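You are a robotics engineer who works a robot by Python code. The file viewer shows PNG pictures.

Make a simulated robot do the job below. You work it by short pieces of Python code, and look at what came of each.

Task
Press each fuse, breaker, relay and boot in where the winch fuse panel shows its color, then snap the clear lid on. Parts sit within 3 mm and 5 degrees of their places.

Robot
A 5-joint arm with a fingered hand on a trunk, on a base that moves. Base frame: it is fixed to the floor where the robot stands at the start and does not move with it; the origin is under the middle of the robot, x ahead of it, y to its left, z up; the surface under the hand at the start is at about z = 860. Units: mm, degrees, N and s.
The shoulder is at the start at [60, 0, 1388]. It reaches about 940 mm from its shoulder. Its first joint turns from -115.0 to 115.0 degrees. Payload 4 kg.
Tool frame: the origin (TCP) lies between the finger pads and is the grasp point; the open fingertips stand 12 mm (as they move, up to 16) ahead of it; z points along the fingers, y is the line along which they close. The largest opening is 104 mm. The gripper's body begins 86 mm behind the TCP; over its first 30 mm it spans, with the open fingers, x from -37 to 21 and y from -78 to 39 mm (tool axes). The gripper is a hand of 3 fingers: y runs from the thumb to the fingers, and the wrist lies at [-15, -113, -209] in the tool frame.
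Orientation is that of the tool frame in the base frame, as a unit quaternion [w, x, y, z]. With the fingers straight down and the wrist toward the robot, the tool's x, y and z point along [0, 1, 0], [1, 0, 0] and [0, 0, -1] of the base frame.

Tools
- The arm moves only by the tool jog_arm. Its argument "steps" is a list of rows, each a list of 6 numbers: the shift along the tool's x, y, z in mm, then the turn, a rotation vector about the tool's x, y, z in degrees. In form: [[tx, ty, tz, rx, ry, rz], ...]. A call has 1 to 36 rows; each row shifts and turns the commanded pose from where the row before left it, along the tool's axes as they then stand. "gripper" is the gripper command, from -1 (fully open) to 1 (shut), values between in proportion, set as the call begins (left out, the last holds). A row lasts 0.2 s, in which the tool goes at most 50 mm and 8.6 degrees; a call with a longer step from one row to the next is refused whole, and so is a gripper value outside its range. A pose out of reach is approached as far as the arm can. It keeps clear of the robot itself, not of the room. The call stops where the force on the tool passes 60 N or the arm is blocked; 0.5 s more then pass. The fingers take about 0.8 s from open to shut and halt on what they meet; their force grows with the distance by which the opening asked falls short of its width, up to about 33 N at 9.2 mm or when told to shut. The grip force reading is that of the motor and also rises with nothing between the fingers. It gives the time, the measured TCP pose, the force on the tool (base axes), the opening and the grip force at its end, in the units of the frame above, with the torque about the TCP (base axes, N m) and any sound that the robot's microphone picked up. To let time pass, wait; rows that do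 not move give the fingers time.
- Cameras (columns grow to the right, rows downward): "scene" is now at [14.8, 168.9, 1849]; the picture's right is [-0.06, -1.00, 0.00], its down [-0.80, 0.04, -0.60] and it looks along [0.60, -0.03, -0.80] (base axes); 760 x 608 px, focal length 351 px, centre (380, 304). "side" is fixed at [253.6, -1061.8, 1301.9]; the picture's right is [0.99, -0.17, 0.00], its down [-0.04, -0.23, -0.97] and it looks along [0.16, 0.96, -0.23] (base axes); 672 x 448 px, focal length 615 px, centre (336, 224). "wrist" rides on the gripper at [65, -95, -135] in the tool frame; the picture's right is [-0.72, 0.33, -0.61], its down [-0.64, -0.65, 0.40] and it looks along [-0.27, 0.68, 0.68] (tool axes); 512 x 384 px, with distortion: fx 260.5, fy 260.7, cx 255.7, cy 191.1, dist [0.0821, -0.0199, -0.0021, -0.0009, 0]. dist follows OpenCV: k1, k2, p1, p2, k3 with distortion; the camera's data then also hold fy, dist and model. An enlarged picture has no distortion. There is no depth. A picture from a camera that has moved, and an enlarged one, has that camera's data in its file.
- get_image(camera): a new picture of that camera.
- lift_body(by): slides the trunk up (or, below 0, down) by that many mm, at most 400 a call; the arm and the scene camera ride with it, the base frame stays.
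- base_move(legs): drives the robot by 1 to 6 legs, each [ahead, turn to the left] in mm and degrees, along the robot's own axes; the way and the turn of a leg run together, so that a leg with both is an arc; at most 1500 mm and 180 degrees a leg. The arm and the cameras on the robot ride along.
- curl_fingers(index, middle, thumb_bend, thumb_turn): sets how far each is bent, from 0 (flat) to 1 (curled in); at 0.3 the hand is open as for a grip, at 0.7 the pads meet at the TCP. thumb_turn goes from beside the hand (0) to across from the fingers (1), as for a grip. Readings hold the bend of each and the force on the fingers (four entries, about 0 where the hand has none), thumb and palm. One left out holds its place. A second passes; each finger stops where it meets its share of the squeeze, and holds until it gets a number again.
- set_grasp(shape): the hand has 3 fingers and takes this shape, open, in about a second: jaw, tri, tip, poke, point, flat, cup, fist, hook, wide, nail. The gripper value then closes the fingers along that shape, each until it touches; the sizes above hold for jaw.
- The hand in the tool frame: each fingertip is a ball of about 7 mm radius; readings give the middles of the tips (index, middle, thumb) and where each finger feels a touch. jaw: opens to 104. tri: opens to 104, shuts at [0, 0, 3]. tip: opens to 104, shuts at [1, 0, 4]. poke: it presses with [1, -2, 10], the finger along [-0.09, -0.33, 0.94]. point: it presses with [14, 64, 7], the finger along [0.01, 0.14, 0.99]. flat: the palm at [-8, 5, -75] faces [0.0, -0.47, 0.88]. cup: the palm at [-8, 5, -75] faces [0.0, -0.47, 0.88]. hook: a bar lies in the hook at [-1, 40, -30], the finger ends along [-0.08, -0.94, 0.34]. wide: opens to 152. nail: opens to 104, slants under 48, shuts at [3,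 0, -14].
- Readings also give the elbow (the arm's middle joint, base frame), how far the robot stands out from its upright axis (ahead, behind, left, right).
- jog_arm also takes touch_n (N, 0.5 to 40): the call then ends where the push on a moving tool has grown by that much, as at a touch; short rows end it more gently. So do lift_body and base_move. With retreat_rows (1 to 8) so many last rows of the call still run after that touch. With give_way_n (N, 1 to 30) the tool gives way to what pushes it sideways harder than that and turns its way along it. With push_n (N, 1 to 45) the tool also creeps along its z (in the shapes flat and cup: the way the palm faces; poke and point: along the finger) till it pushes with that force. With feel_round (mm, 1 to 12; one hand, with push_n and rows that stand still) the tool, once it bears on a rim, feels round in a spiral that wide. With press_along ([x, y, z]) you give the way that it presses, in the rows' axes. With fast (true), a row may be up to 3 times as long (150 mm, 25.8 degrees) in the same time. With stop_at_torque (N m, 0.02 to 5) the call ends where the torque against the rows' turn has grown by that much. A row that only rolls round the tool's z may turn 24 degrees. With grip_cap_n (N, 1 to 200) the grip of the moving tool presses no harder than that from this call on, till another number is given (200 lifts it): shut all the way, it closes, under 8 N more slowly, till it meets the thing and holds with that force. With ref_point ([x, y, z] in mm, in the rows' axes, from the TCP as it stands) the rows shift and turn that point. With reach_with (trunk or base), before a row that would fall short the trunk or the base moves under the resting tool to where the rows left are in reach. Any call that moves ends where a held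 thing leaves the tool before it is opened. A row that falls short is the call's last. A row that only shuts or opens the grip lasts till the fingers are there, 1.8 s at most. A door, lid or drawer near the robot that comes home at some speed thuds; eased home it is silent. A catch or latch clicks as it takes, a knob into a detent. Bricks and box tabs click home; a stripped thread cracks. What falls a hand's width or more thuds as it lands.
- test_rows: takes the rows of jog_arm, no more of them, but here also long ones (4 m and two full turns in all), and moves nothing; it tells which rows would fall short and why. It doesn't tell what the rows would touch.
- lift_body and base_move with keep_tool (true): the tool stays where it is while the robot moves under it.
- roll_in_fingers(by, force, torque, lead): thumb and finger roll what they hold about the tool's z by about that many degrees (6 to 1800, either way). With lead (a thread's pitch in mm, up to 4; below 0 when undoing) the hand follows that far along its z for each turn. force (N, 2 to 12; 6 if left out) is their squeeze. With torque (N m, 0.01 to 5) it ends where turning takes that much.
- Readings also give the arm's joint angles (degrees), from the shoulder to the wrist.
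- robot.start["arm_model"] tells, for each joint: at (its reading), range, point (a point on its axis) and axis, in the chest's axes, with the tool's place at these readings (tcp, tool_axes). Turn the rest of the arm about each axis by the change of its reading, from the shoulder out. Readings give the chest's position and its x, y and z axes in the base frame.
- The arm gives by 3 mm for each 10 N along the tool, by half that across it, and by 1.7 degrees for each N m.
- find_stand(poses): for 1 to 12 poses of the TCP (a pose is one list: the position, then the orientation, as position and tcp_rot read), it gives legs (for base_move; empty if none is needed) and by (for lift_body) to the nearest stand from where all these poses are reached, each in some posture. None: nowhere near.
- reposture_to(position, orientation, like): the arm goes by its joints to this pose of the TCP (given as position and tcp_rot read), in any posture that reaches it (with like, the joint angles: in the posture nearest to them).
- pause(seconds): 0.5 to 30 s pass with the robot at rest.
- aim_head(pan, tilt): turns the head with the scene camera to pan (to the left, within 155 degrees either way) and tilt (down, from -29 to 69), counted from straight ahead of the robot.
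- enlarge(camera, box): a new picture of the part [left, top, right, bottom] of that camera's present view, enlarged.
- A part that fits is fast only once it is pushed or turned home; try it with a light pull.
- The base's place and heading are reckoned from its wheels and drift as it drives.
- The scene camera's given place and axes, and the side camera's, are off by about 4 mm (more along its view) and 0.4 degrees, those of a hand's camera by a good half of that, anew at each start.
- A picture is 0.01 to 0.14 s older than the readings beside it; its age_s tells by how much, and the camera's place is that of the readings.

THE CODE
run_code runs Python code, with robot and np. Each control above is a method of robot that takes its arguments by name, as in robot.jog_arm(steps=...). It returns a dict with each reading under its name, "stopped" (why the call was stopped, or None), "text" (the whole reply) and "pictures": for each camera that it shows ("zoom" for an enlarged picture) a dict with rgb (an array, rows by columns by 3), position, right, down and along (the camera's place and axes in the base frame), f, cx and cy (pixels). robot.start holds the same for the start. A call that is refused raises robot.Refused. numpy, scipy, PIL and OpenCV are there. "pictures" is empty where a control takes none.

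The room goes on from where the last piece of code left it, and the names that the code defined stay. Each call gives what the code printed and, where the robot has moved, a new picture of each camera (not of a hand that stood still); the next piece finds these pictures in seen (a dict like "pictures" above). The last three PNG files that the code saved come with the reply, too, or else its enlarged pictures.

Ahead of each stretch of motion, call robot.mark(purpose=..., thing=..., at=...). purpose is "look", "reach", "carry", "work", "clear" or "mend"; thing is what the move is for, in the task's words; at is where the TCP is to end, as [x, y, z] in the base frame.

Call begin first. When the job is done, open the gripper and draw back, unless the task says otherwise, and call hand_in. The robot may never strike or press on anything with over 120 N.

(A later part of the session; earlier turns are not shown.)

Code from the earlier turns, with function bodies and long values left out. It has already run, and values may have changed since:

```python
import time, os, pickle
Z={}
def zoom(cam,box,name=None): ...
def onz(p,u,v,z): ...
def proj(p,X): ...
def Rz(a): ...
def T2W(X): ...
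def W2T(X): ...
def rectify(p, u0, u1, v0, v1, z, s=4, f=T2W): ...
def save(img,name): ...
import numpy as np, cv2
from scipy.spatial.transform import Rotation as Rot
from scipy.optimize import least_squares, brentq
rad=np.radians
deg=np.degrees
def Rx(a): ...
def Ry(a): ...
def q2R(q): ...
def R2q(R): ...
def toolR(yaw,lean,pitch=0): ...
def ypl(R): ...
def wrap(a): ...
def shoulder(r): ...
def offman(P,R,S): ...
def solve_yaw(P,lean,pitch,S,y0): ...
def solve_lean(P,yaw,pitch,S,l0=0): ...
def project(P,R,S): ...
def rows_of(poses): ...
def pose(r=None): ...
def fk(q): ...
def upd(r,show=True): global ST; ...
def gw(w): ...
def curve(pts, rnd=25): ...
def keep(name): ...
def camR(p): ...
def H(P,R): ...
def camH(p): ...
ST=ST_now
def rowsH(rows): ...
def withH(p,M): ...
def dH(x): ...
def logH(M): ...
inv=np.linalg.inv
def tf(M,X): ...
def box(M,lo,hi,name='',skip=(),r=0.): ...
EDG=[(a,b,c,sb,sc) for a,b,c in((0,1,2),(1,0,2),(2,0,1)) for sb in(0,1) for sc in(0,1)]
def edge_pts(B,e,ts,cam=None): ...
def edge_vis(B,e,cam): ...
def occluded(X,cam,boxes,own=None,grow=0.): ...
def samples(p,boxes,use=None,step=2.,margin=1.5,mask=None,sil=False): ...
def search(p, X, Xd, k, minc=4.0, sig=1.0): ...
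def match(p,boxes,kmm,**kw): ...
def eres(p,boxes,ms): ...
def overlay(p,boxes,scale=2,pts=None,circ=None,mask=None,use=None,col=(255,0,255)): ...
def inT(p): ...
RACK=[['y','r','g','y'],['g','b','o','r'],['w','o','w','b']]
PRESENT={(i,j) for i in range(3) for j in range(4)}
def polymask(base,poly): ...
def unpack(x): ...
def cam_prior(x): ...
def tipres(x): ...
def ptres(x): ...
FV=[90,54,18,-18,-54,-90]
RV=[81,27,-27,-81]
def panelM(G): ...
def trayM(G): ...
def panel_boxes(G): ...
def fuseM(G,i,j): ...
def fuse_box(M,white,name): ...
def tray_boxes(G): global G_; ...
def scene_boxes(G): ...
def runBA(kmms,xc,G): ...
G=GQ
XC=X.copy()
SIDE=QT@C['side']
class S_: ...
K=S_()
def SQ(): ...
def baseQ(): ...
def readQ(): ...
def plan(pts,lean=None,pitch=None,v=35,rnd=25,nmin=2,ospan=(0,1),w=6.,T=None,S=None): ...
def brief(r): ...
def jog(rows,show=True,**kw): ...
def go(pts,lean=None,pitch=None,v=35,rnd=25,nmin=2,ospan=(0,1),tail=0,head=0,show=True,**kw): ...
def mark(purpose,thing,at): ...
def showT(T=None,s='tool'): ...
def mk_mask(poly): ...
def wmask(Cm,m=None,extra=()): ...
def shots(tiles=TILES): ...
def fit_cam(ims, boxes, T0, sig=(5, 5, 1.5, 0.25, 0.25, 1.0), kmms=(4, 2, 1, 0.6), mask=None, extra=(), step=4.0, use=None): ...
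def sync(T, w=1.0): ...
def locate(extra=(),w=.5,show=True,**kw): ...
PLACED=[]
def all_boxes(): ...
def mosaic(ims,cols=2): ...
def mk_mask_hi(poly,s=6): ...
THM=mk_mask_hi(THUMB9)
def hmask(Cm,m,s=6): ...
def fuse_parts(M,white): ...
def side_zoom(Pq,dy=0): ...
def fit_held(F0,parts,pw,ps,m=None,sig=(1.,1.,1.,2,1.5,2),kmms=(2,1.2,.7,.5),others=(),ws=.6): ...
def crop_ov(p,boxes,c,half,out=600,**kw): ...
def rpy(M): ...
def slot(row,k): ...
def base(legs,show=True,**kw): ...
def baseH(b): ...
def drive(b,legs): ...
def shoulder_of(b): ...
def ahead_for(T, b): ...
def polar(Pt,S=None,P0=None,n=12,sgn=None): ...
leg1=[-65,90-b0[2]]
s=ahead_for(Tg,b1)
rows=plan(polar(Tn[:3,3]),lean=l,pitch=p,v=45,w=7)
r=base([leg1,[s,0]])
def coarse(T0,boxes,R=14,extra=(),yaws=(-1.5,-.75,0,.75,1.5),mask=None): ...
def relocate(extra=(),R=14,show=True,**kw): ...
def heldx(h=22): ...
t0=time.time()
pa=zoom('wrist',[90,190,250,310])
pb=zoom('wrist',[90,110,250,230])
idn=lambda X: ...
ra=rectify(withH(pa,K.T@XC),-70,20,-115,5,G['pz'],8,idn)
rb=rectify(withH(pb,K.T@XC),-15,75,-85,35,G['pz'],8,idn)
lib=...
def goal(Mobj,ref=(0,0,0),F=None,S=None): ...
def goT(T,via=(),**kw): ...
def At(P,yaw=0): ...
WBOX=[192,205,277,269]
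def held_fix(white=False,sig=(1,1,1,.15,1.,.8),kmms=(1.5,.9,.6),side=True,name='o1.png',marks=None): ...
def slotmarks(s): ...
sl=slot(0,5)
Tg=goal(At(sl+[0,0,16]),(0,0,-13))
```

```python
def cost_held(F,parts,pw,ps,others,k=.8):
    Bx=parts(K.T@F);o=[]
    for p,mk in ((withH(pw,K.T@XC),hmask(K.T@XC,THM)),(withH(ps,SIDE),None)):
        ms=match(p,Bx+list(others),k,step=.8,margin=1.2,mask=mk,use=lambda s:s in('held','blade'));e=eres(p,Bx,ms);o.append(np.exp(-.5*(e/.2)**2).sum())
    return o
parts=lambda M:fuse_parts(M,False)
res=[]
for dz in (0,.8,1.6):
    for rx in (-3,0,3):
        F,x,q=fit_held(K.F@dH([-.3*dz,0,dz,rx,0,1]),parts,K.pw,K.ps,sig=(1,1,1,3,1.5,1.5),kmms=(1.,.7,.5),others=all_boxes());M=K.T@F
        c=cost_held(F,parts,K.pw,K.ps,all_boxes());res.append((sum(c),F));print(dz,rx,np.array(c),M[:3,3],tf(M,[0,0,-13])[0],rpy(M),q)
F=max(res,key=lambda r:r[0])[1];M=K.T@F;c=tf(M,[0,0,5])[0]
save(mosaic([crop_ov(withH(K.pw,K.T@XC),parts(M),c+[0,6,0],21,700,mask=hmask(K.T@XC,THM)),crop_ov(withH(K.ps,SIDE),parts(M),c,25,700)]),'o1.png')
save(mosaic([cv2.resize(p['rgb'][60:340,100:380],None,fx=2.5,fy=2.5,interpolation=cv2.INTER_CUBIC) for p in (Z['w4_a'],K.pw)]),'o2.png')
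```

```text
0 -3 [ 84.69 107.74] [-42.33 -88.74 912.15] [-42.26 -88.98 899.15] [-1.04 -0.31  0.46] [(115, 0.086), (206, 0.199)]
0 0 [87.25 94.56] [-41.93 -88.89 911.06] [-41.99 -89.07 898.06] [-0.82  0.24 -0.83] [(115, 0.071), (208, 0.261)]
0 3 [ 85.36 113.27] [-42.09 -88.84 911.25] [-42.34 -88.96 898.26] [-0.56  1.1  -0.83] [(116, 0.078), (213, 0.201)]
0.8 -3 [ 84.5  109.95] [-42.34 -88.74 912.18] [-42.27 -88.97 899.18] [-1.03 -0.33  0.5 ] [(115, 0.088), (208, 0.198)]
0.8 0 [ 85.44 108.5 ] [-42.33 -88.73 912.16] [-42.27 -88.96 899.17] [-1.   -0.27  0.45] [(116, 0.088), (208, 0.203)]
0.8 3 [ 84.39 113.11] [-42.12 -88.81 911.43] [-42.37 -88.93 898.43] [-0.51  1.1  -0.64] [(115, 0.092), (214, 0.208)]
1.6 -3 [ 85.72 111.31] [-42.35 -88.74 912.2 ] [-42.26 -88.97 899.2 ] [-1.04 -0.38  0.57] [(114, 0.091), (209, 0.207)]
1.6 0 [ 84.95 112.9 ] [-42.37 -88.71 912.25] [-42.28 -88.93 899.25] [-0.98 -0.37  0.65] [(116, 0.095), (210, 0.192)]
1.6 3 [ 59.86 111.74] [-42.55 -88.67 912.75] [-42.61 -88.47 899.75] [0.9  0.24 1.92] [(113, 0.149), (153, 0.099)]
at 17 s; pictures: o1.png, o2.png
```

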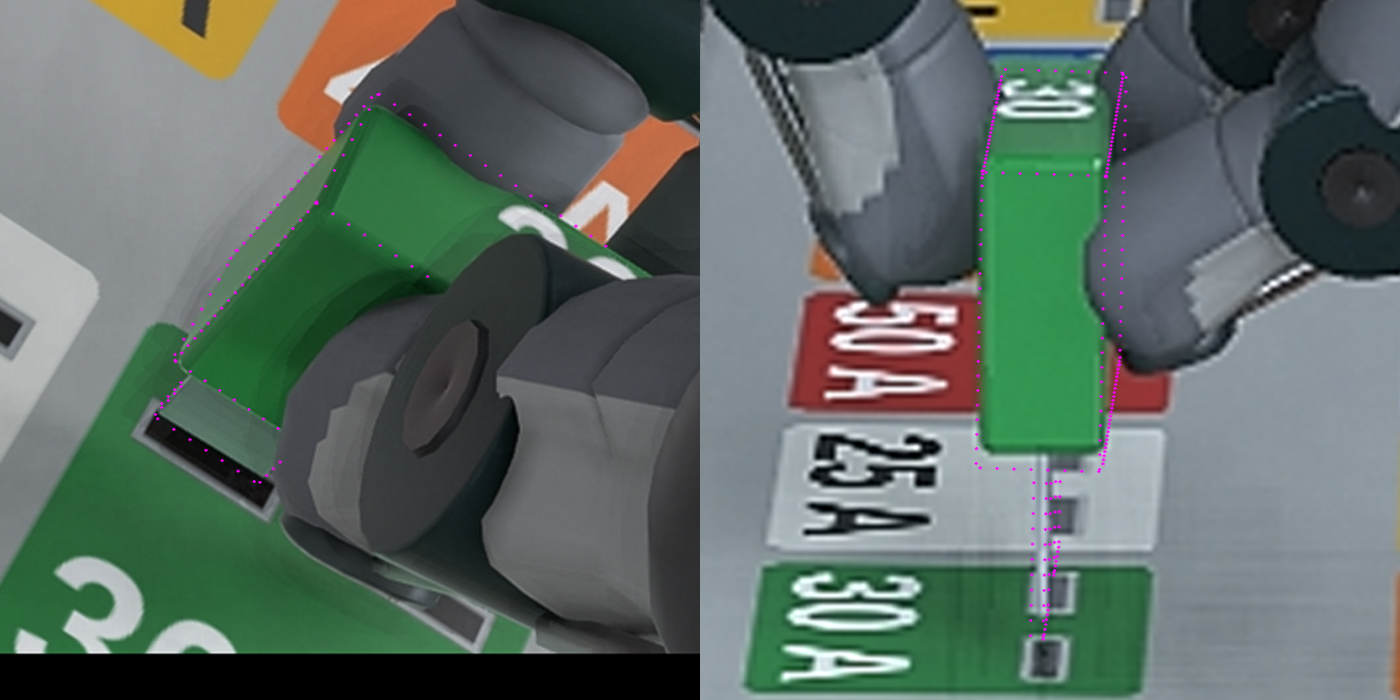

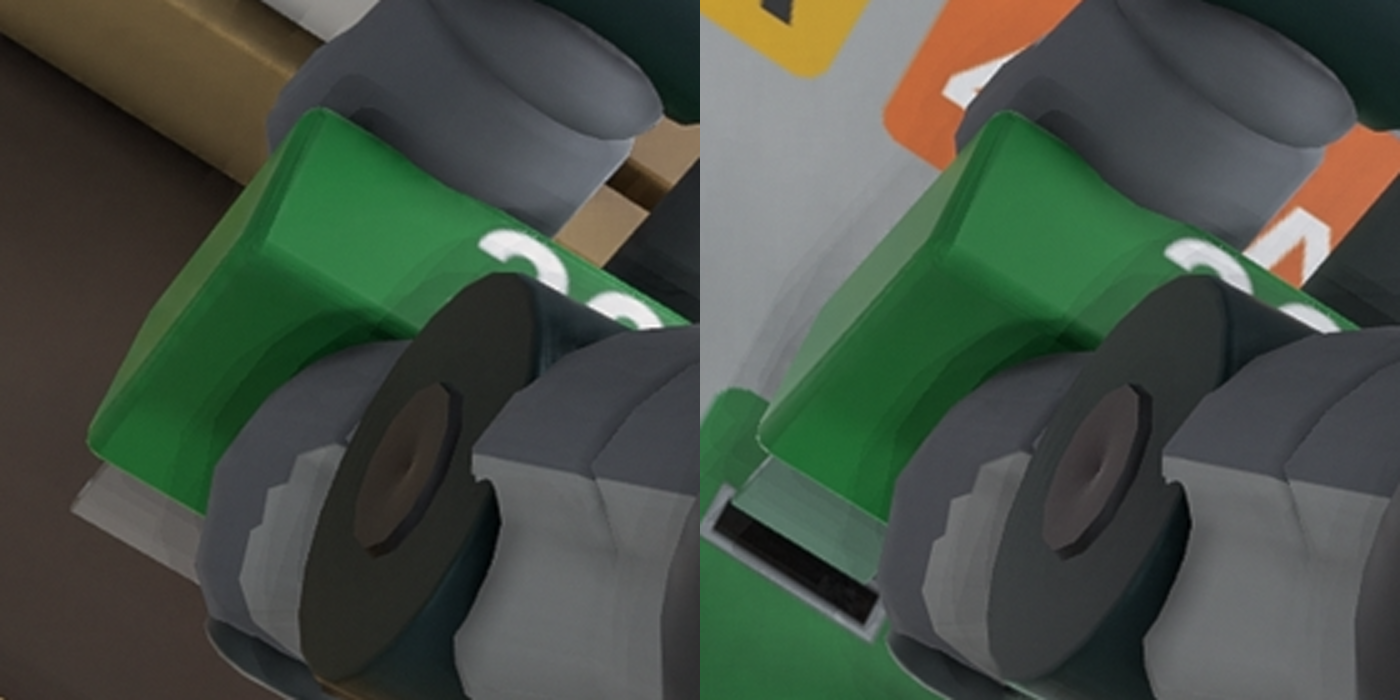

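```python
K.F=res[7][1]
M=K.T@K.F;tip=tf(M,[0,0,-13])[0];d=np.array([sl[0]+.1-tip[0],sl[1]-tip[1],0]);print(d)
p0=K.T[:3,3].copy();zseat=p0[2]-(M[2,3]-G['pz']);print(zseat)
mark('work','green 30 A fuse',[p0[0]+d[0],p0[1]+d[1],zseat])
def line(pts,step=3.):
    # rows along straight pieces, the tool kept on the arm's manifold
    T=K.T;S=SQ();P=T[:3,3].copy();Rm=project(P,T[:3,:3],S);Rr=T[:3,:3].copy();rows=[]
    for q in pts:
        q=np.array(q,float);n=max(1,int(np.ceil(np.linalg.norm(q-P)/step-1e-6)));dP=(q-P)/n
        for i in range(n):
            P=P+dP;Rn=project(P,Rm,S);dR=Rm.T@Rn
            rows.append([round(float(x),4) for x in np.r_[Rr.T@dP,deg(Rot.from_matrix(dR).as_rotvec())]]);Rm=Rn;Rr=Rr@dR
    return rows
r=jog(line([p0+d+[0,0,-1],[p0[0]+d[0],p0[1]+d[1],zseat]],2.),touch_n=6)
print(r['text'])
locate(heldx(),kmms=(2.5,1.2,.6));held_fix(marks=slotmarks(sl),kmms=(.8,.6))
```

```text
[ 0.38 -1.07  0.  ]
913.8596993474547
t 19.3 read [-40.01 -89.66 920.6 ] [ 0.63 10.37 -1.22] F [-0.44  1.24  0.3 ] w 3.2 ff 32.6 stop stopped in row 9: the force on the tool changed by as much as was asked; the commanded pose now lies on the row's line, as far along as the tool got ['touch: [[7.6, 3.4, 3.6], [-11.1, 3.0, 3.0], [0.1, -6.7, 1.9]]', "stopped in row 9: the force on the tool changed by as much as was asked; the commanded pose now lies on the row's line, as far along as the tool got"]
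t: 19.3
position: [458.1, 261.8, 920.6]
tcp_rot: [-0.05, 0.762, 0.641, 0.076]
wrist_force: [-0.2, 1.3, 0.3]
torque: [0.05, 0.0, -0.06]
gripper_width: 3.2
finger_force: 32.6
shape: jaw
bend: [0.7, 0.7, 0.67, 1.0]
finger forces: [22.4, 7.4, 0.0, 0.1, 30.0, 0.0]
fingertips: [[6.7, 5.5, 3.7], [-11.3, 7.5, 2.6], [0.0, -10.2, 2.7]]
touch: [[7.6, 3.4, 3.6], [-11.1, 3.0, 3.0], [0.1, -6.7, 1.9]]
joint angles: [75.8, 68.6, 0.0, 115.9, 0.0, -44.0, 16.5]
elbow: [324.4, 227.3, 1479.3]
joints allow a turn about the tool's z of: [0.0, 0.0]
trunk travel left (down, up): [-902.0, 88.0]
robot x, y, heading: [-18.7, 156.9, 79.0]
stands out: [286.0, 286.0, 326.0, 494.0]
chest position: [-15.8, 152.0, 1388.5]
chest axes: [[0.1932, 0.9812, -0.0001], [-0.9812, 0.1932, -0.0001], [-0.0001, 0.0001, 1.0]]
head pan, tilt: [-3.2, 53.0]
stopped in row 9: the force on the tool changed by as much as was asked; the commanded pose now lies on the row's line, as far along as the tool got
fix [ 0.97 -0.67 -0.64  0.09 -0.02 -0.09] (906, 0.064, 0.92)
tool [-39.04 -90.32 919.96] [ 0.53 10.46 -1.24]
held [-0.1   0.08 -0.    0.1  -0.04 -0.45] [(97, 0.129), (175, 0.176)] base [-41.86 -90.31 901.9 ] tip [-41.77 -90.52 888.9 ] rpy [-0.92 -0.4  -0.03]
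at 19 s; pictures: scene, wrist, side, o1.png
```

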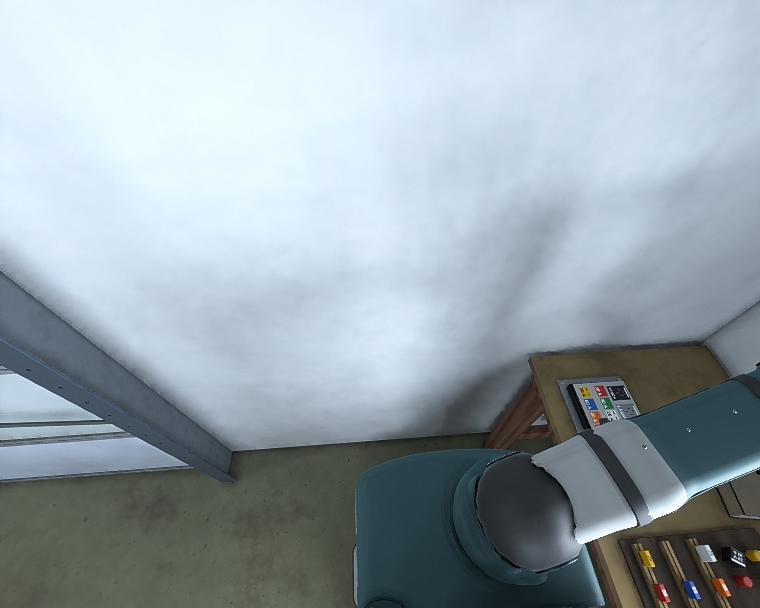

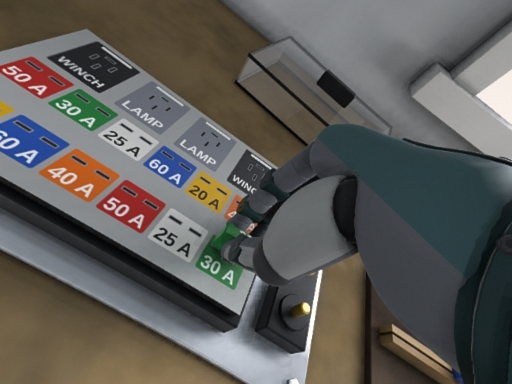

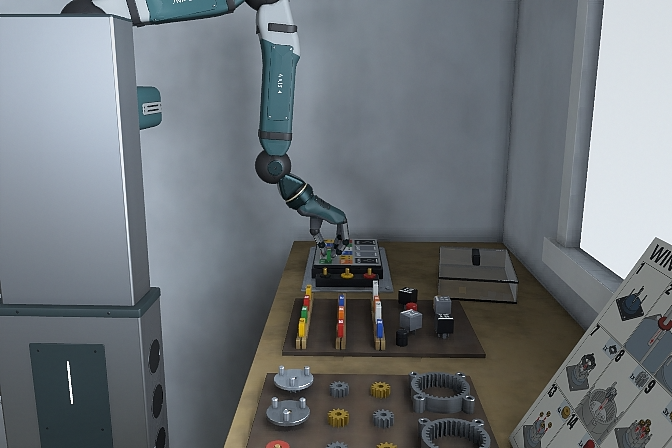

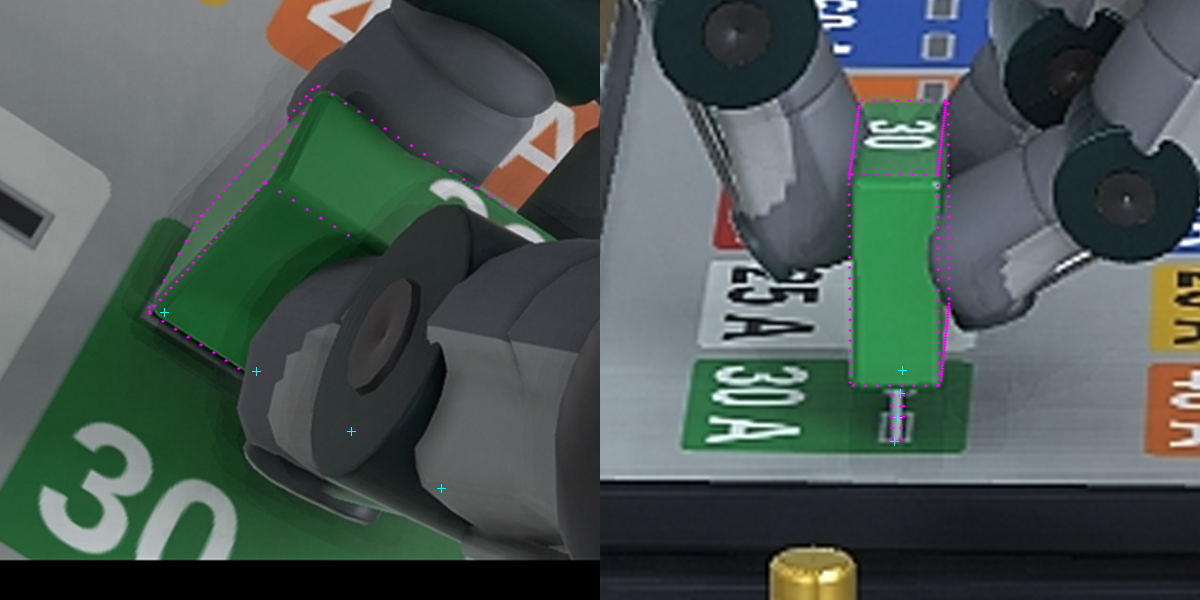

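```python
p0=K.T[:3,3].copy()
r=jog(line([p0+[-.2,.3,-13]],1.5)+[[0]*6]*2,touch_n=25)
print(r['finger forces'],r['torque'])
locate(heldx(),kmms=(2.5,1.2,.6));held_fix(marks=slotmarks(sl),kmms=(1.5,.8,.6),sig=(1,1,2,1,1,1))
```

```text
t 21.7 read [-38.46 -91.32 914.2 ] [ 0.71 10.4  -1.55] F [-2.33  0.48 13.6 ] w 2.8 ff 33.4 stop None ['mean force: [-1.56, -0.28, 14.01]', 'touch: [[6.3, 4.1, 2.8], [-11.1, 2.8, 3.8], [-0.2, -6.9, 2.4]]', 'heard: snap']
!! reading differs from reckoning by 7.4002187167115485
[23.8, 8.7, 0.1, 0.0, 34.1, 0.1] [-0.05, 0.04, -0.06]
fix [-0.27  1.77 -0.92  0.1   0.19 -0.12] (810, 0.064, 0.95)
tool [-38.73 -89.55 913.28] [ 0.59 10.5  -1.36]
held [-0.16 -0.28  0.17  0.2   0.2  -0.44] [(98, 0.119), (160, 0.279)] base [-41.67 -89.81 895.39] tip [-41.6  -89.96 882.39] rpy [-0.67 -0.32 -0.4 ]
at 22 s; pictures: scene, wrist, side, o1.png
```

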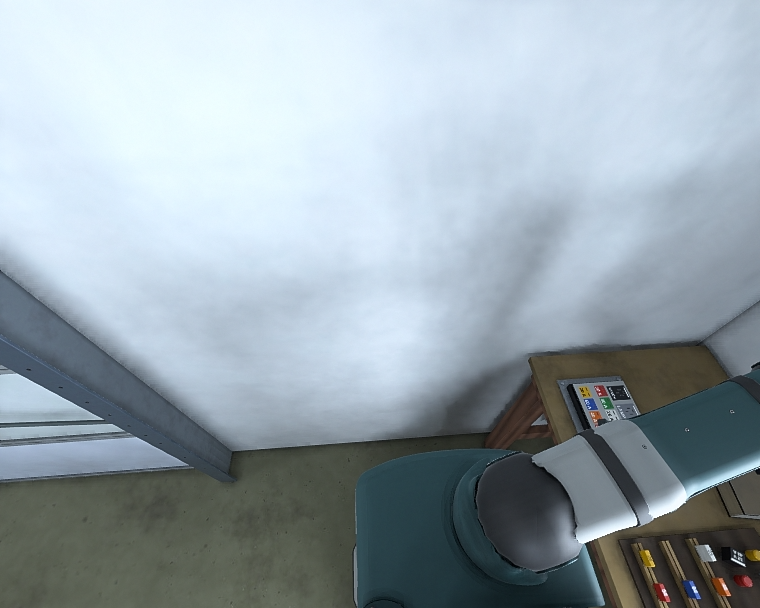

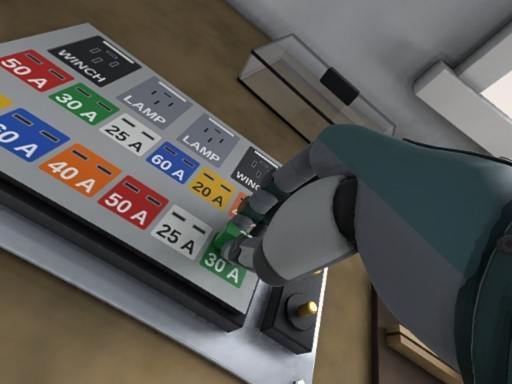

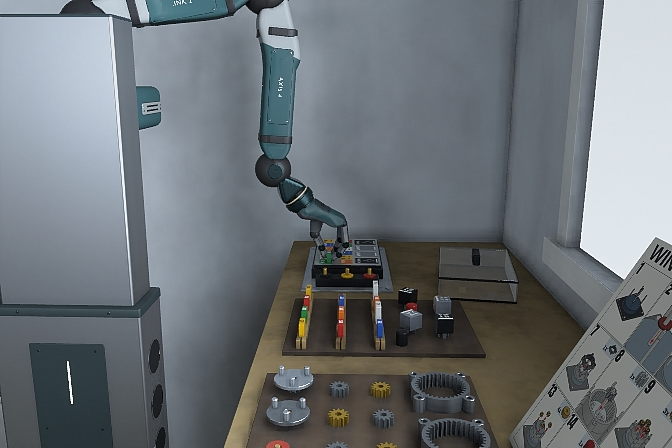

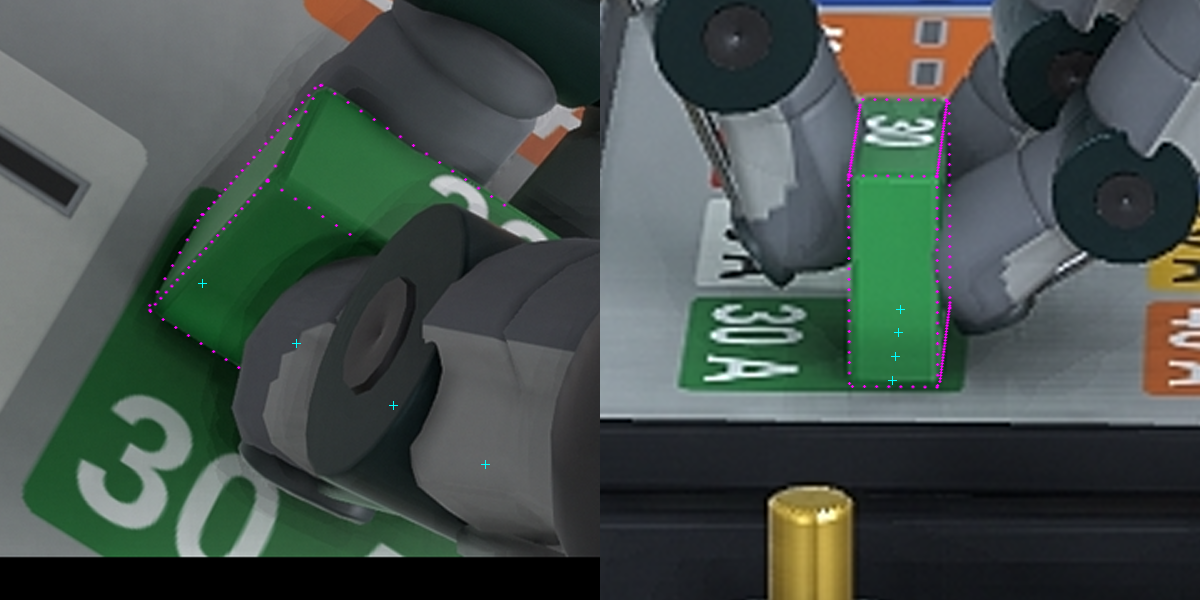

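```python
p0=K.T[:3,3].copy();Tseat=K.T.copy()
mark('work','green 30 A fuse',p0+[0,0,1])
r=jog(line([p0+[-.3,0,8]],3)+[[0]*6]*2)
K.T=Tseat.copy()
locate(heldx(),kmms=(2.5,1.2,.6));held_fix(marks=slotmarks(sl),kmms=(1.5,.8,.6),sig=(1,1,2,1,1,1))
```

```text
t 22.8 read [-37.79 -88.76 914.8 ] [ 0.68 10.37 -1.23] F [ 0.9   0.07 -5.4 ] w 2.4 ff 32.7 stop None ['mean force: [1.53, -0.46, -4.54]', 'touch: [[5.3, 3.1, 3.1], [-10.8, 3.1, 2.9], [0.2, -6.1, 1.7]]']
!! reading differs from reckoning by 6.648374925677043
fix [-0.33 -0.02  0.84 -0.03  0.12  0.04] (874, 0.062, 0.91)
tool [-39.06 -89.57 914.12] [ 0.63 10.47 -1.25]
held [ 0.04  0.02 -0.36 -0.22 -0.37  0.2 ] [(91, 0.094), (157, 0.177)] base [-41.99 -89.82 895.88] tip [-41.86 -90.03 882.88] rpy [-0.93 -0.57 -0.16]
at 23 s; pictures: scene, wrist, side, o1.png
```

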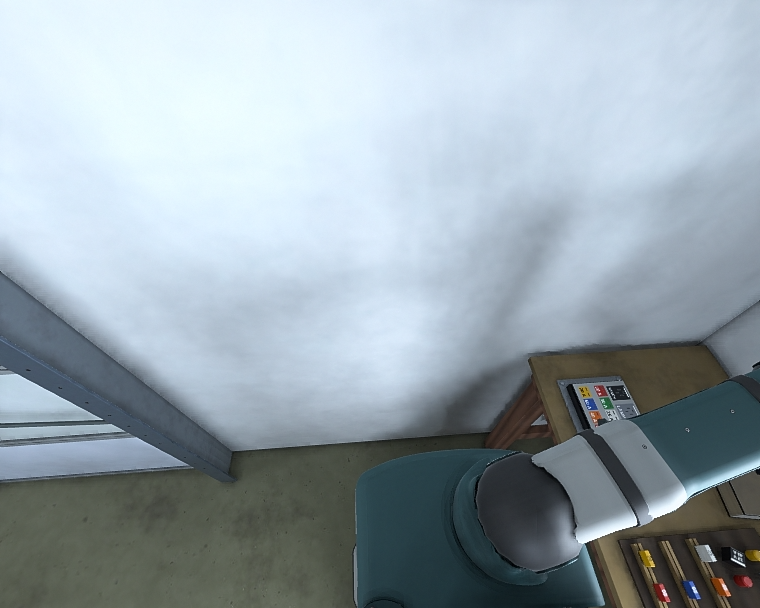

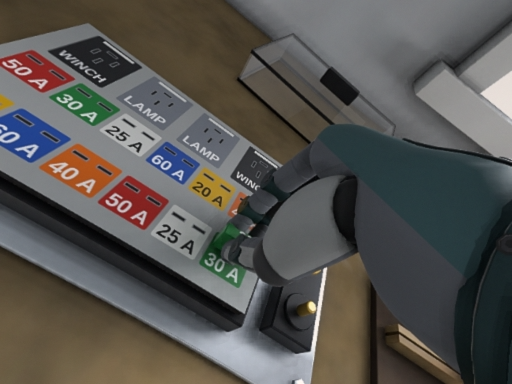

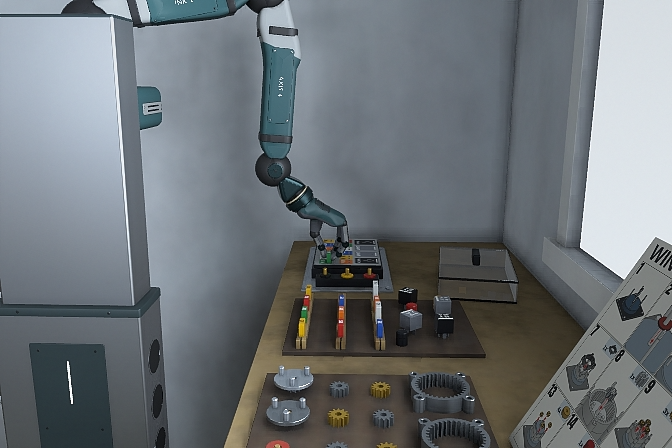

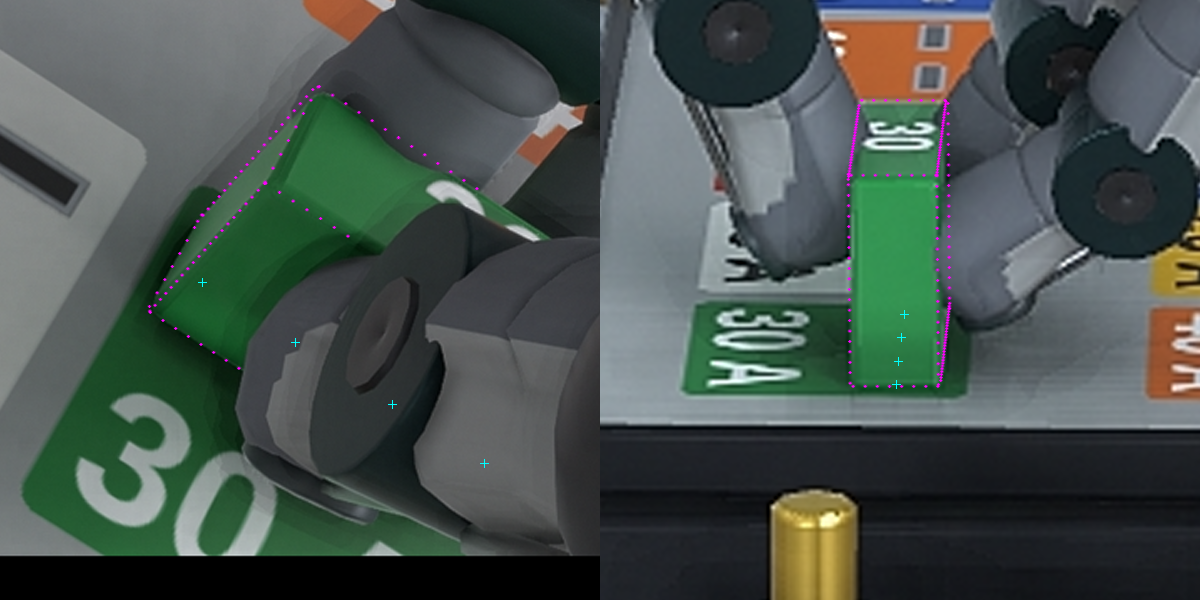

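```python
p=withH(seen['scene'],inv(K.WQ)@camH(seen['scene']))
print('wall',[onz(p,u,v,0) for u,v in[(232,452),(360,442),(487,432)]],onz(p,530,357,860))
lib=r'''
NAME={'y':'yellow 20 A fuse','b':'blue 60 A fuse','o':'orange 40 A fuse','r':'red 50 A fuse','g':'green 30 A fuse','w':'white 25 A breaker'}
PANEL=['yborwg','rgwbyo']
LEAN=11.6
def grasp_T(i,j,dv=1.5,du=.8):
    h=32 if RACK[i][j]=='w' else 22
    return H(fuseM(G,i,j)[:3,3]+[du,dv,h-2.7],toolR(0,LEAN,0))
def transit(Tg):
    # the arm's pose from which a straight drive brings the tool to Tg, and that drive
    b0=baseQ();s=ahead_for(Tg,b0);b1=drive(b0,[[s,0]]);return baseH(b0)@inv(baseH(b1))@Tg,s,b1
def release_and_go(name,Tnext,nextname,z=948,w=22):
    Th=Tnext.copy();Th[2,3]=z;Tn,s,b1=transit(Th);p0=K.T[:3,3].copy()
    mark('clear',name,Tn[:3,3])
    goT(Tn,via=[[p0[0],p0[1],z-4]],head=1,v=30,rnd=14,gripper=gw(w))
    mark('reach',nextname,Th[:3,3])
    base([[s,0]]);relocate()
'''
exec(lib); open('lib10.py','w').write(lib)
PLACED.append(fuse_box(At(slot(0,5)),False,'placed'))
release_and_go(NAME['g'],grasp_T(0,0),NAME['y'])
showT(grasp_T(0,0),'grasp')
```

```text
wall [array([-1363.61,   247.64,     0.  ]), array([-722.68,  252.83,    0.  ]), array([-65.56, 258.55,   0.  ])] [-145.44  235.14  860.  ]
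t 25.6 read [-74.27 -86.13 950.3 ] [ 0.11 11.66 -0.  ] F [ 0.21 -0.06 -0.2 ] w 25.0 ff 0.2 stop None []
t 27.6 read [ -74.88 -294.81  950.5 ] [ 0.1  11.74 -0.08] F [ 0.47 -0.32  0.3 ] w 25.0 ff 0.1 stop None []
base [-487.09 -494.31   89.34] [-55.4, -51.5, 79.2] [286.0, 286.0, 326.0, 468.0] [74.2, 63.1, 0.0, 124.5, 0.0, -46.3, 18.8]
coarse (8.52, np.float64(-2.0), np.float64(-2.0), 0)
fix [ 0.98  0.91 -0.78 -0.09 -0.01  0.26] (1308, 0.136, 0.69)
tool [ -75.9  -295.89  949.72] [ 0.36 11.66 -0.08]
grasp [ -74.12 -291.38  901.79] [ 0.  11.6 -0. ]
at 28 s; pictures: scene, wrist, side, 141_zoom.png, 142_zoom.png, 143_zoom.png
```

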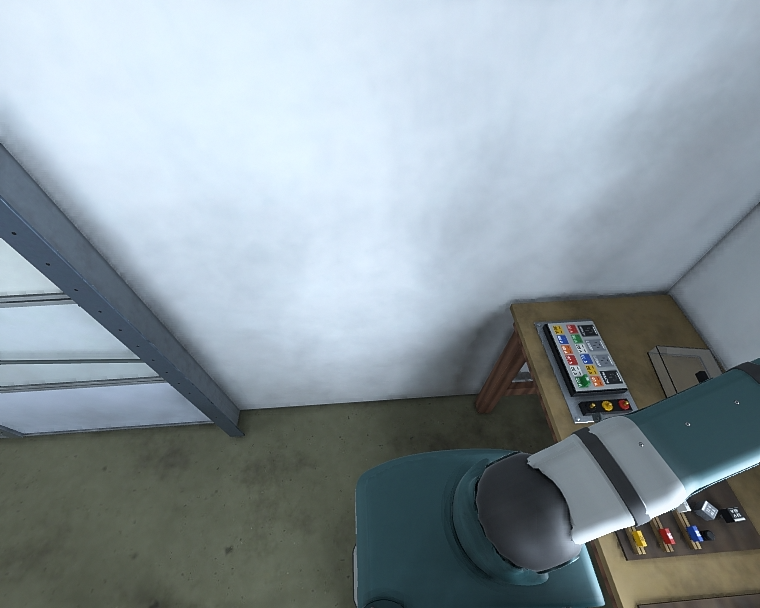

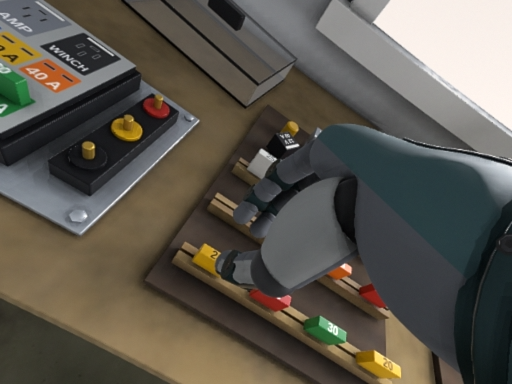

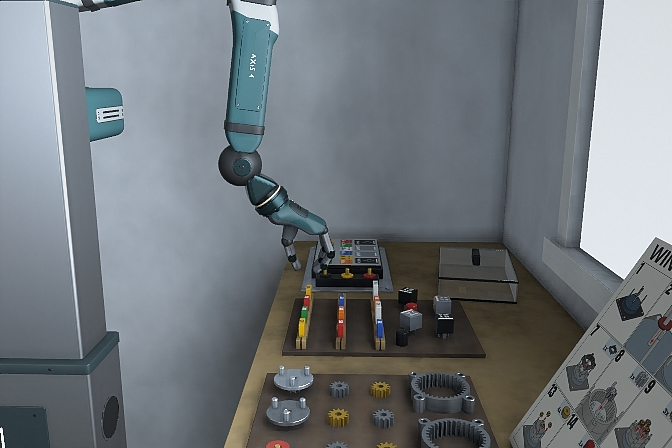

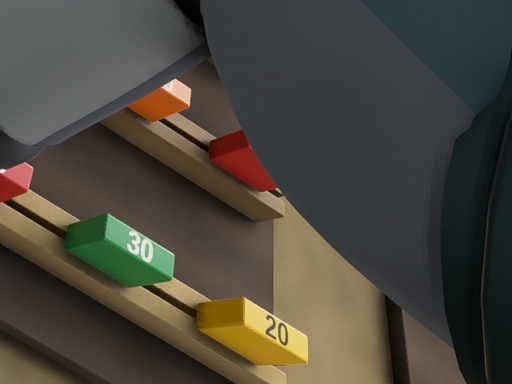

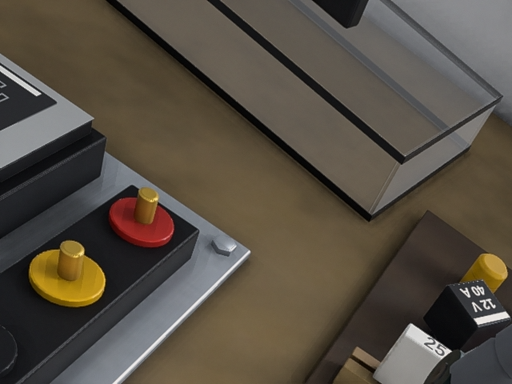

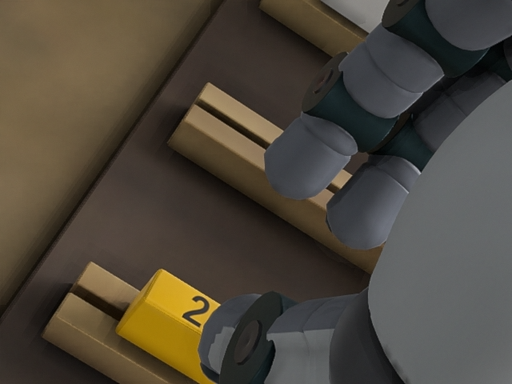

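```python
lib=r'''
def fit_held(F0,parts,pw,ps,m=None,sig=(1.,1.,1.,2,1.5,2),kmms=(2,1.2,.7,.5),others=(),ws=.7,x0=None,sideskip=(2,4,6,9,11)):
    x=np.zeros(6) if x0 is None else np.array(x0,float);sig=np.array(sig,float);Cm=K.T@XC;m=THM if m is None else m
    views=[(withH(pw,Cm),hmask(Cm,m),1.,0)]+([(withH(ps,SIDE),None,ws,1)] if ps is not None else [])
    def mt(Bx,v,kmm):
        p,mk,w,sd=v
        if sd: Bx=[dict(Bx[0],skip=sideskip)]+Bx[1:]
        return match(p,Bx+list(others),kmm,step=.8,margin=1.2,mask=mk,use=(lambda s:s=='held') if sd else (lambda s:s in('held','blade')))
    for kmm in kmms:
        Bx=parts(K.T@F0@dH(x));MS=[mt(Bx,v,kmm) for v in views]
        def f(x):
            Bx=parts(K.T@F0@dH(x));o=[];f.e=[]
            for v,ms in zip(views,MS):
                e=eres(v[0],Bx,ms);f.e.append(e);sc_=kmm*.3;o.append(v[2]*np.sign(e)*sc_*np.sqrt(np.log1p((e/sc_)**2))/.3)
            return np.r_[np.concatenate(o),x/sig]
        x=least_squares(f,x,max_nfev=8).x
    f(x);score=sum(np.exp(-.5*(e/.25)**2).sum() for e in f.e)-((x/sig)**2).sum()
    return F0@dH(x),x,[(len(e),round(float(np.median(np.abs(e))),3) if len(e) else 0) for e in f.e],score
def held_fix(white=False,sig=(1,1,1,.6,.8,.6),kmms=(1.1,.7,.5),side=True,name='o1.png',marks=None,starts=((0,0,0),(-.6,0,1.2),(.6,0,-1.2),(0,1.2,0),(-1.2,0,0)),quiet=False):
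    pw=zoom('wrist',[185,208,270,272] if white else WBOX);ps=side_zoom(K.T[:3,3],4)
    parts=lambda M:fuse_parts(M,white);near=[B for B in all_boxes() if B['name']!='label']
    rs=[fit_held(K.F,parts,pw,ps if side else None,sig=sig,kmms=kmms,others=near,x0=list(s)+[0,0,0]) for s in starts]
    K.F,x,q,sc_=max(rs,key=lambda r:r[3]);M=K.T@K.F
    if not quiet: print('held',x,q,round(sc_),'base',M[:3,3],'tip',tf(M,[0,0,-13])[0],'rpy',rpy(M))
    c=tf(M,[0,0,8 if white else 5])[0];Bx=parts(M)+near;u_=lambda s:s in('held','blade')
    K.ov=[crop_ov(withH(pw,K.T@XC),Bx,c+[0,6,0],21,450,use=u_,pts=marks,mask=hmask(K.T@XC,THM)),crop_ov(withH(ps,SIDE),Bx,c,32,450,use=u_,pts=marks)]
    if name: save(mosaic(K.ov),name)
    K.pw,K.ps=pw,ps
    return M
def pick_fuse(i,j,row,k,zc=958,w=None,du=.8):
    c=RACK[i][j];assert PANEL[row][k]==c;white=c=='w';nm=NAME[c];K.white=white;K.nm=nm;K.sl=slot(row,k)
    g=grasp_T(i,j,du=du)[:3,3];l=solve_lean(g,0,0,SQ(),11)
    mark('reach',nm,g)
    go([g+[0,0,22],g],lean=l,pitch=0,v=18,rnd=10,**({'gripper':gw(w)} if w else {}))
    assert abs(np.linalg.norm(ST['wrist_force']))<3.5 and max(ST['finger forces'])<1,'touched something'
    r=jog([[0]*6],gripper=1);print(r['finger forces'],r['fingertips'])
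    assert r['finger_force']>20 and min(r['finger forces'][0],r['finger forces'][4])>5,'no grip'
    locate(w=.5,kmms=(2.5,1.2,.6),show=False)
    K.F=inv(K.T)@fuseM(G,i,j);PRESENT.discard((i,j))
    K.F=K.F@H([-1.8-K.F[1,3],0,.6],Ry(rad(.8)))
    Tg=At(K.sl)@inv(K.F);Tg[2,3]=zc;Tn,s,b1=transit(Tg);assert b1[1]<-85
    p0=K.T[:3,3].copy();mark('carry',nm,Tg[:3,3])
    goT(Tn,via=[[p0[0],p0[1],zc-6]],v=22,rnd=18)
    assert ST['finger_force']>20 and ST['finger forces'][4]>5
    base([[s,0]]);relocate(heldx(32 if white else 22));held_fix(white,name='o2.png')
def lower_fuse(h=16.5):
    Tg=goal(At(K.sl+[.1,0,h]),(0,0,-13))
    mark('carry',K.nm,Tg[:3,3])
    goT(Tg,via=[Tg[:3,3]+[0,0,10]],v=15,rnd=8)
    locate(heldx(32 if K.white else 22),kmms=(2.5,1.2,.6));held_fix(K.white,marks=slotmarks(K.sl),starts=((0,0,0),(-.5,0,1),(.5,0,-1)))
'''
exec(lib); open('lib11.py','w').write(lib)
pick_fuse(0,0,0,0)
```

```text
t 28.8 read [ -74.45 -290.63  902.1 ] [-0.15 12.57 -0.11] F [-0.31  0.04 -0.5 ] w 25.0 ff 0.1 stop None []
t 30.5 read [ -75.52 -289.82  901.2 ] [-0.16 12.66 -0.18] F [1.77 0.84 0.3 ] w 4.1 ff 33.5 stop None ['mean force: [0.82, -0.03, -0.1]', 'touch: [[4.2, 3.9, 3.5], [-10.5, 4.5, 3.8], [-0.3, -5.8, 2.0]]']
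[21.2, 10.4, 0.1, 0.0, 29.5, 0.0] [[4.7, 7.7, 3.8], [-11.2, 9.5, 2.9], [0.3, -9.0, 2.6]]
t 31.8 read [ -42.93 -283.37  958.8 ] [-0.11 12.44 -0.45] F [ 0.1   0.02 -0.1 ] w 3.5 ff 33.4 stop None ['touch: [[4.6, 4.7, 3.6], [-11.7, 4.4, 4.2], [-0.5, -5.1, 2.3]]']
t 34.5 read [-43.85  94.95 959.2 ] [-0.05 12.37 -0.55] F [ 0.68 -0.38  0.6 ] w 3.0 ff 32.9 stop None ['touch: [[6.1, 5.0, 3.9], [-13.8, 3.2, 2.8], [0.3, -4.2, 1.7]]']
base [-488.15 -115.69   89.66] [12.7, 320.0, 78.9] [286.0, 286.0, 326.0, 492.0] [73.9, 61.9, 0.0, 120.3, 0.0, -41.6, 19.8]
coarse (9.64, np.float64(1.0), np.float64(2.5), 0)
fix [-0.27 -0.34  0.14  0.19 -0.04  0.14] (800, 0.087, 0.83)
tool [-43.13  97.11 959.34] [ 0.09 12.56 -0.59]
held [-1.51  0.14  1.17  0.77  0.26 -0.66] [(78, 0.136), (117, 0.236)] 115 base [-46.25  94.   942.38] tip [-46.35  94.16 929.38] rpy [ 0.7   0.47 -0.38]
at 35 s; pictures: scene, wrist, side, o2.png
```

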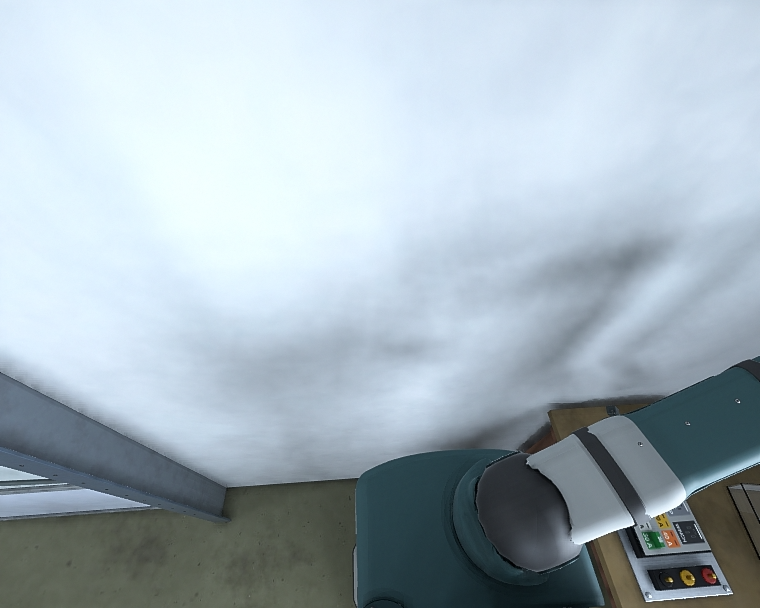

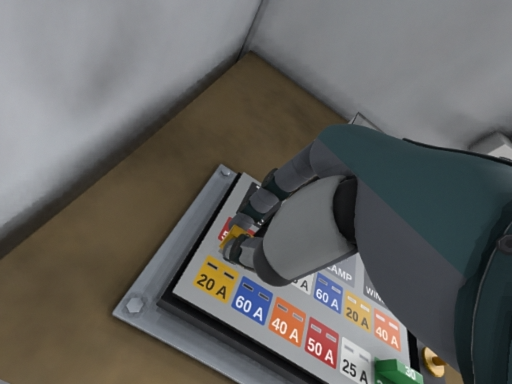

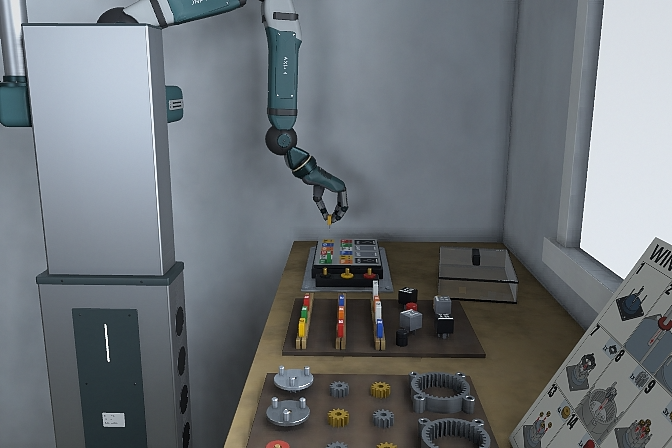

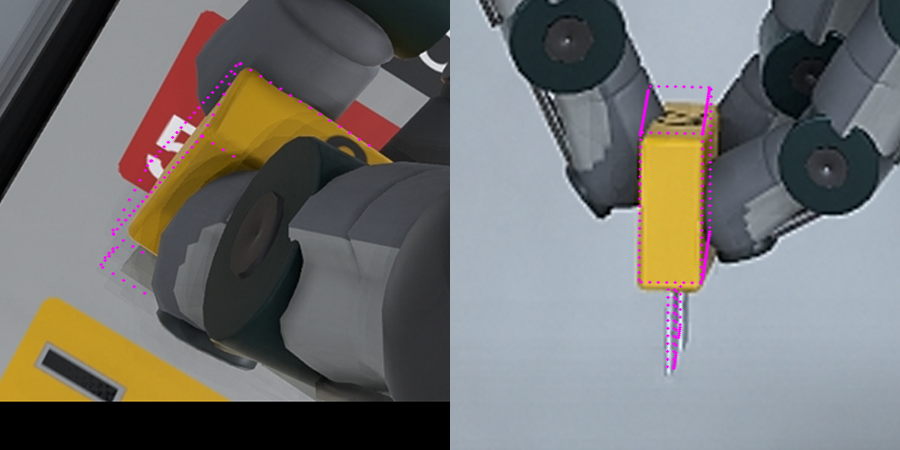

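```python
lib=r'''
def held_fix(white=False,sig=(1.5,2,1.5,5,2.5,4),kmms=(1.3,.8,.5),side=True,name='o1.png',marks=None,wide=True,quiet=False,new=True,out=450):
    if new: K.pw=zoom('wrist',[185,208,270,272] if white else WBOX);K.ps=side_zoom(K.T[:3,3],4)
    pw,ps=K.pw,K.ps;parts=lambda M:fuse_parts(M,white);near=[B for B in all_boxes() if B['name']=='placed']
    piv=H([0,0,(32 if white else 22)-6.],np.eye(3));F0=K.F@piv;pp=lambda M:parts(M@inv(piv))
    if wide: starts=[(du,0,dz,rx,0,rz) for rx in(-5,0,5) for rz in(-3,2) for du,dz in((0,0),(-1,1.))]
    else: starts=[(0,0,0,0,0,0),(-.5,0,1,0,0,0),(.5,0,-1,0,0,0),(0,0,0,3,0,0),(0,0,0,-3,0,0)]
    rs=sorted([fit_held(F0,pp,pw,ps if side else None,sig=sig,kmms=kmms,others=near,x0=s) for s in starts],key=lambda r:-r[3])
    best=rs[0]
    for dx in ((0,0,0,0,0,0),(0,0,0,0,0,2),(0,0,0,0,0,-2),(0,0,0,2,0,0),(0,0,0,-2,0,0)):
        r=fit_held(F0,pp,pw,ps if side else None,sig=sig,kmms=(.8,.5,.5),others=near,x0=rs[0][1]+dx)
        if r[3]>best[3]: best=r
    F,x,q,sc_=best;K.F=F@inv(piv);M=K.T@K.F
    if not quiet:
        print('held',x,q,round(sc_),'base',M[:3,3],'tip',tf(M,[0,0,-13])[0],'rpy',rpy(M))
        print('   others',[(round(r[3]),np.round(rpy(K.T@r[0]),1).tolist()) for r in rs[:4]])
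    c=tf(M,[0,0,8 if white else 5])[0];Bx=parts(M)+near;u_=lambda s:s in('held','blade')
    K.ov=[crop_ov(withH(pw,K.T@XC),Bx,c+[0,6,0],21,out,use=u_,pts=marks,mask=hmask(K.T@XC,THM)),crop_ov(withH(ps,SIDE),Bx,c,28,out,use=u_,pts=marks)]
    if name: save(mosaic(K.ov),name)
    return M
'''
exec(lib); open('lib12.py','w').write(lib)
t0=time.time();held_fix(new=False,out=700);print(time.time()-t0)
print(ST['finger forces'],ST['fingertips'],ST['touch'],ST['bend'])
```

```text
held [ 0.62  0.01 -0.59 -5.71 -0.68 -3.16] [(91, 0.132), (118, 0.185)] 145 base [-45.49  92.42 941.84] tip [-45.49  91.28 928.89] rpy [-5.02 -0.17 -3.52]
   others [(145, [-5.0, -0.2, -3.5]), (143, [0.4, 0.5, 1.3]), (138, [0.9, 0.3, 1.5]), (136, [-2.7, -0.4, -2.0])]
7.612641334533691
[20.4, 11.4, 0.0, 0.0, 31.9, 0.0] [[4.7, 7.7, 3.8], [-13.7, 6.4, 2.9], [-0.1, -9.5, 1.1]] [[6.1, 5.0, 3.9], [-13.8, 3.2, 2.8], [0.3, -4.2, 1.7]] [0.7, 0.7, 0.67, 1.0]
at 35 s; pictures: o1.png
```

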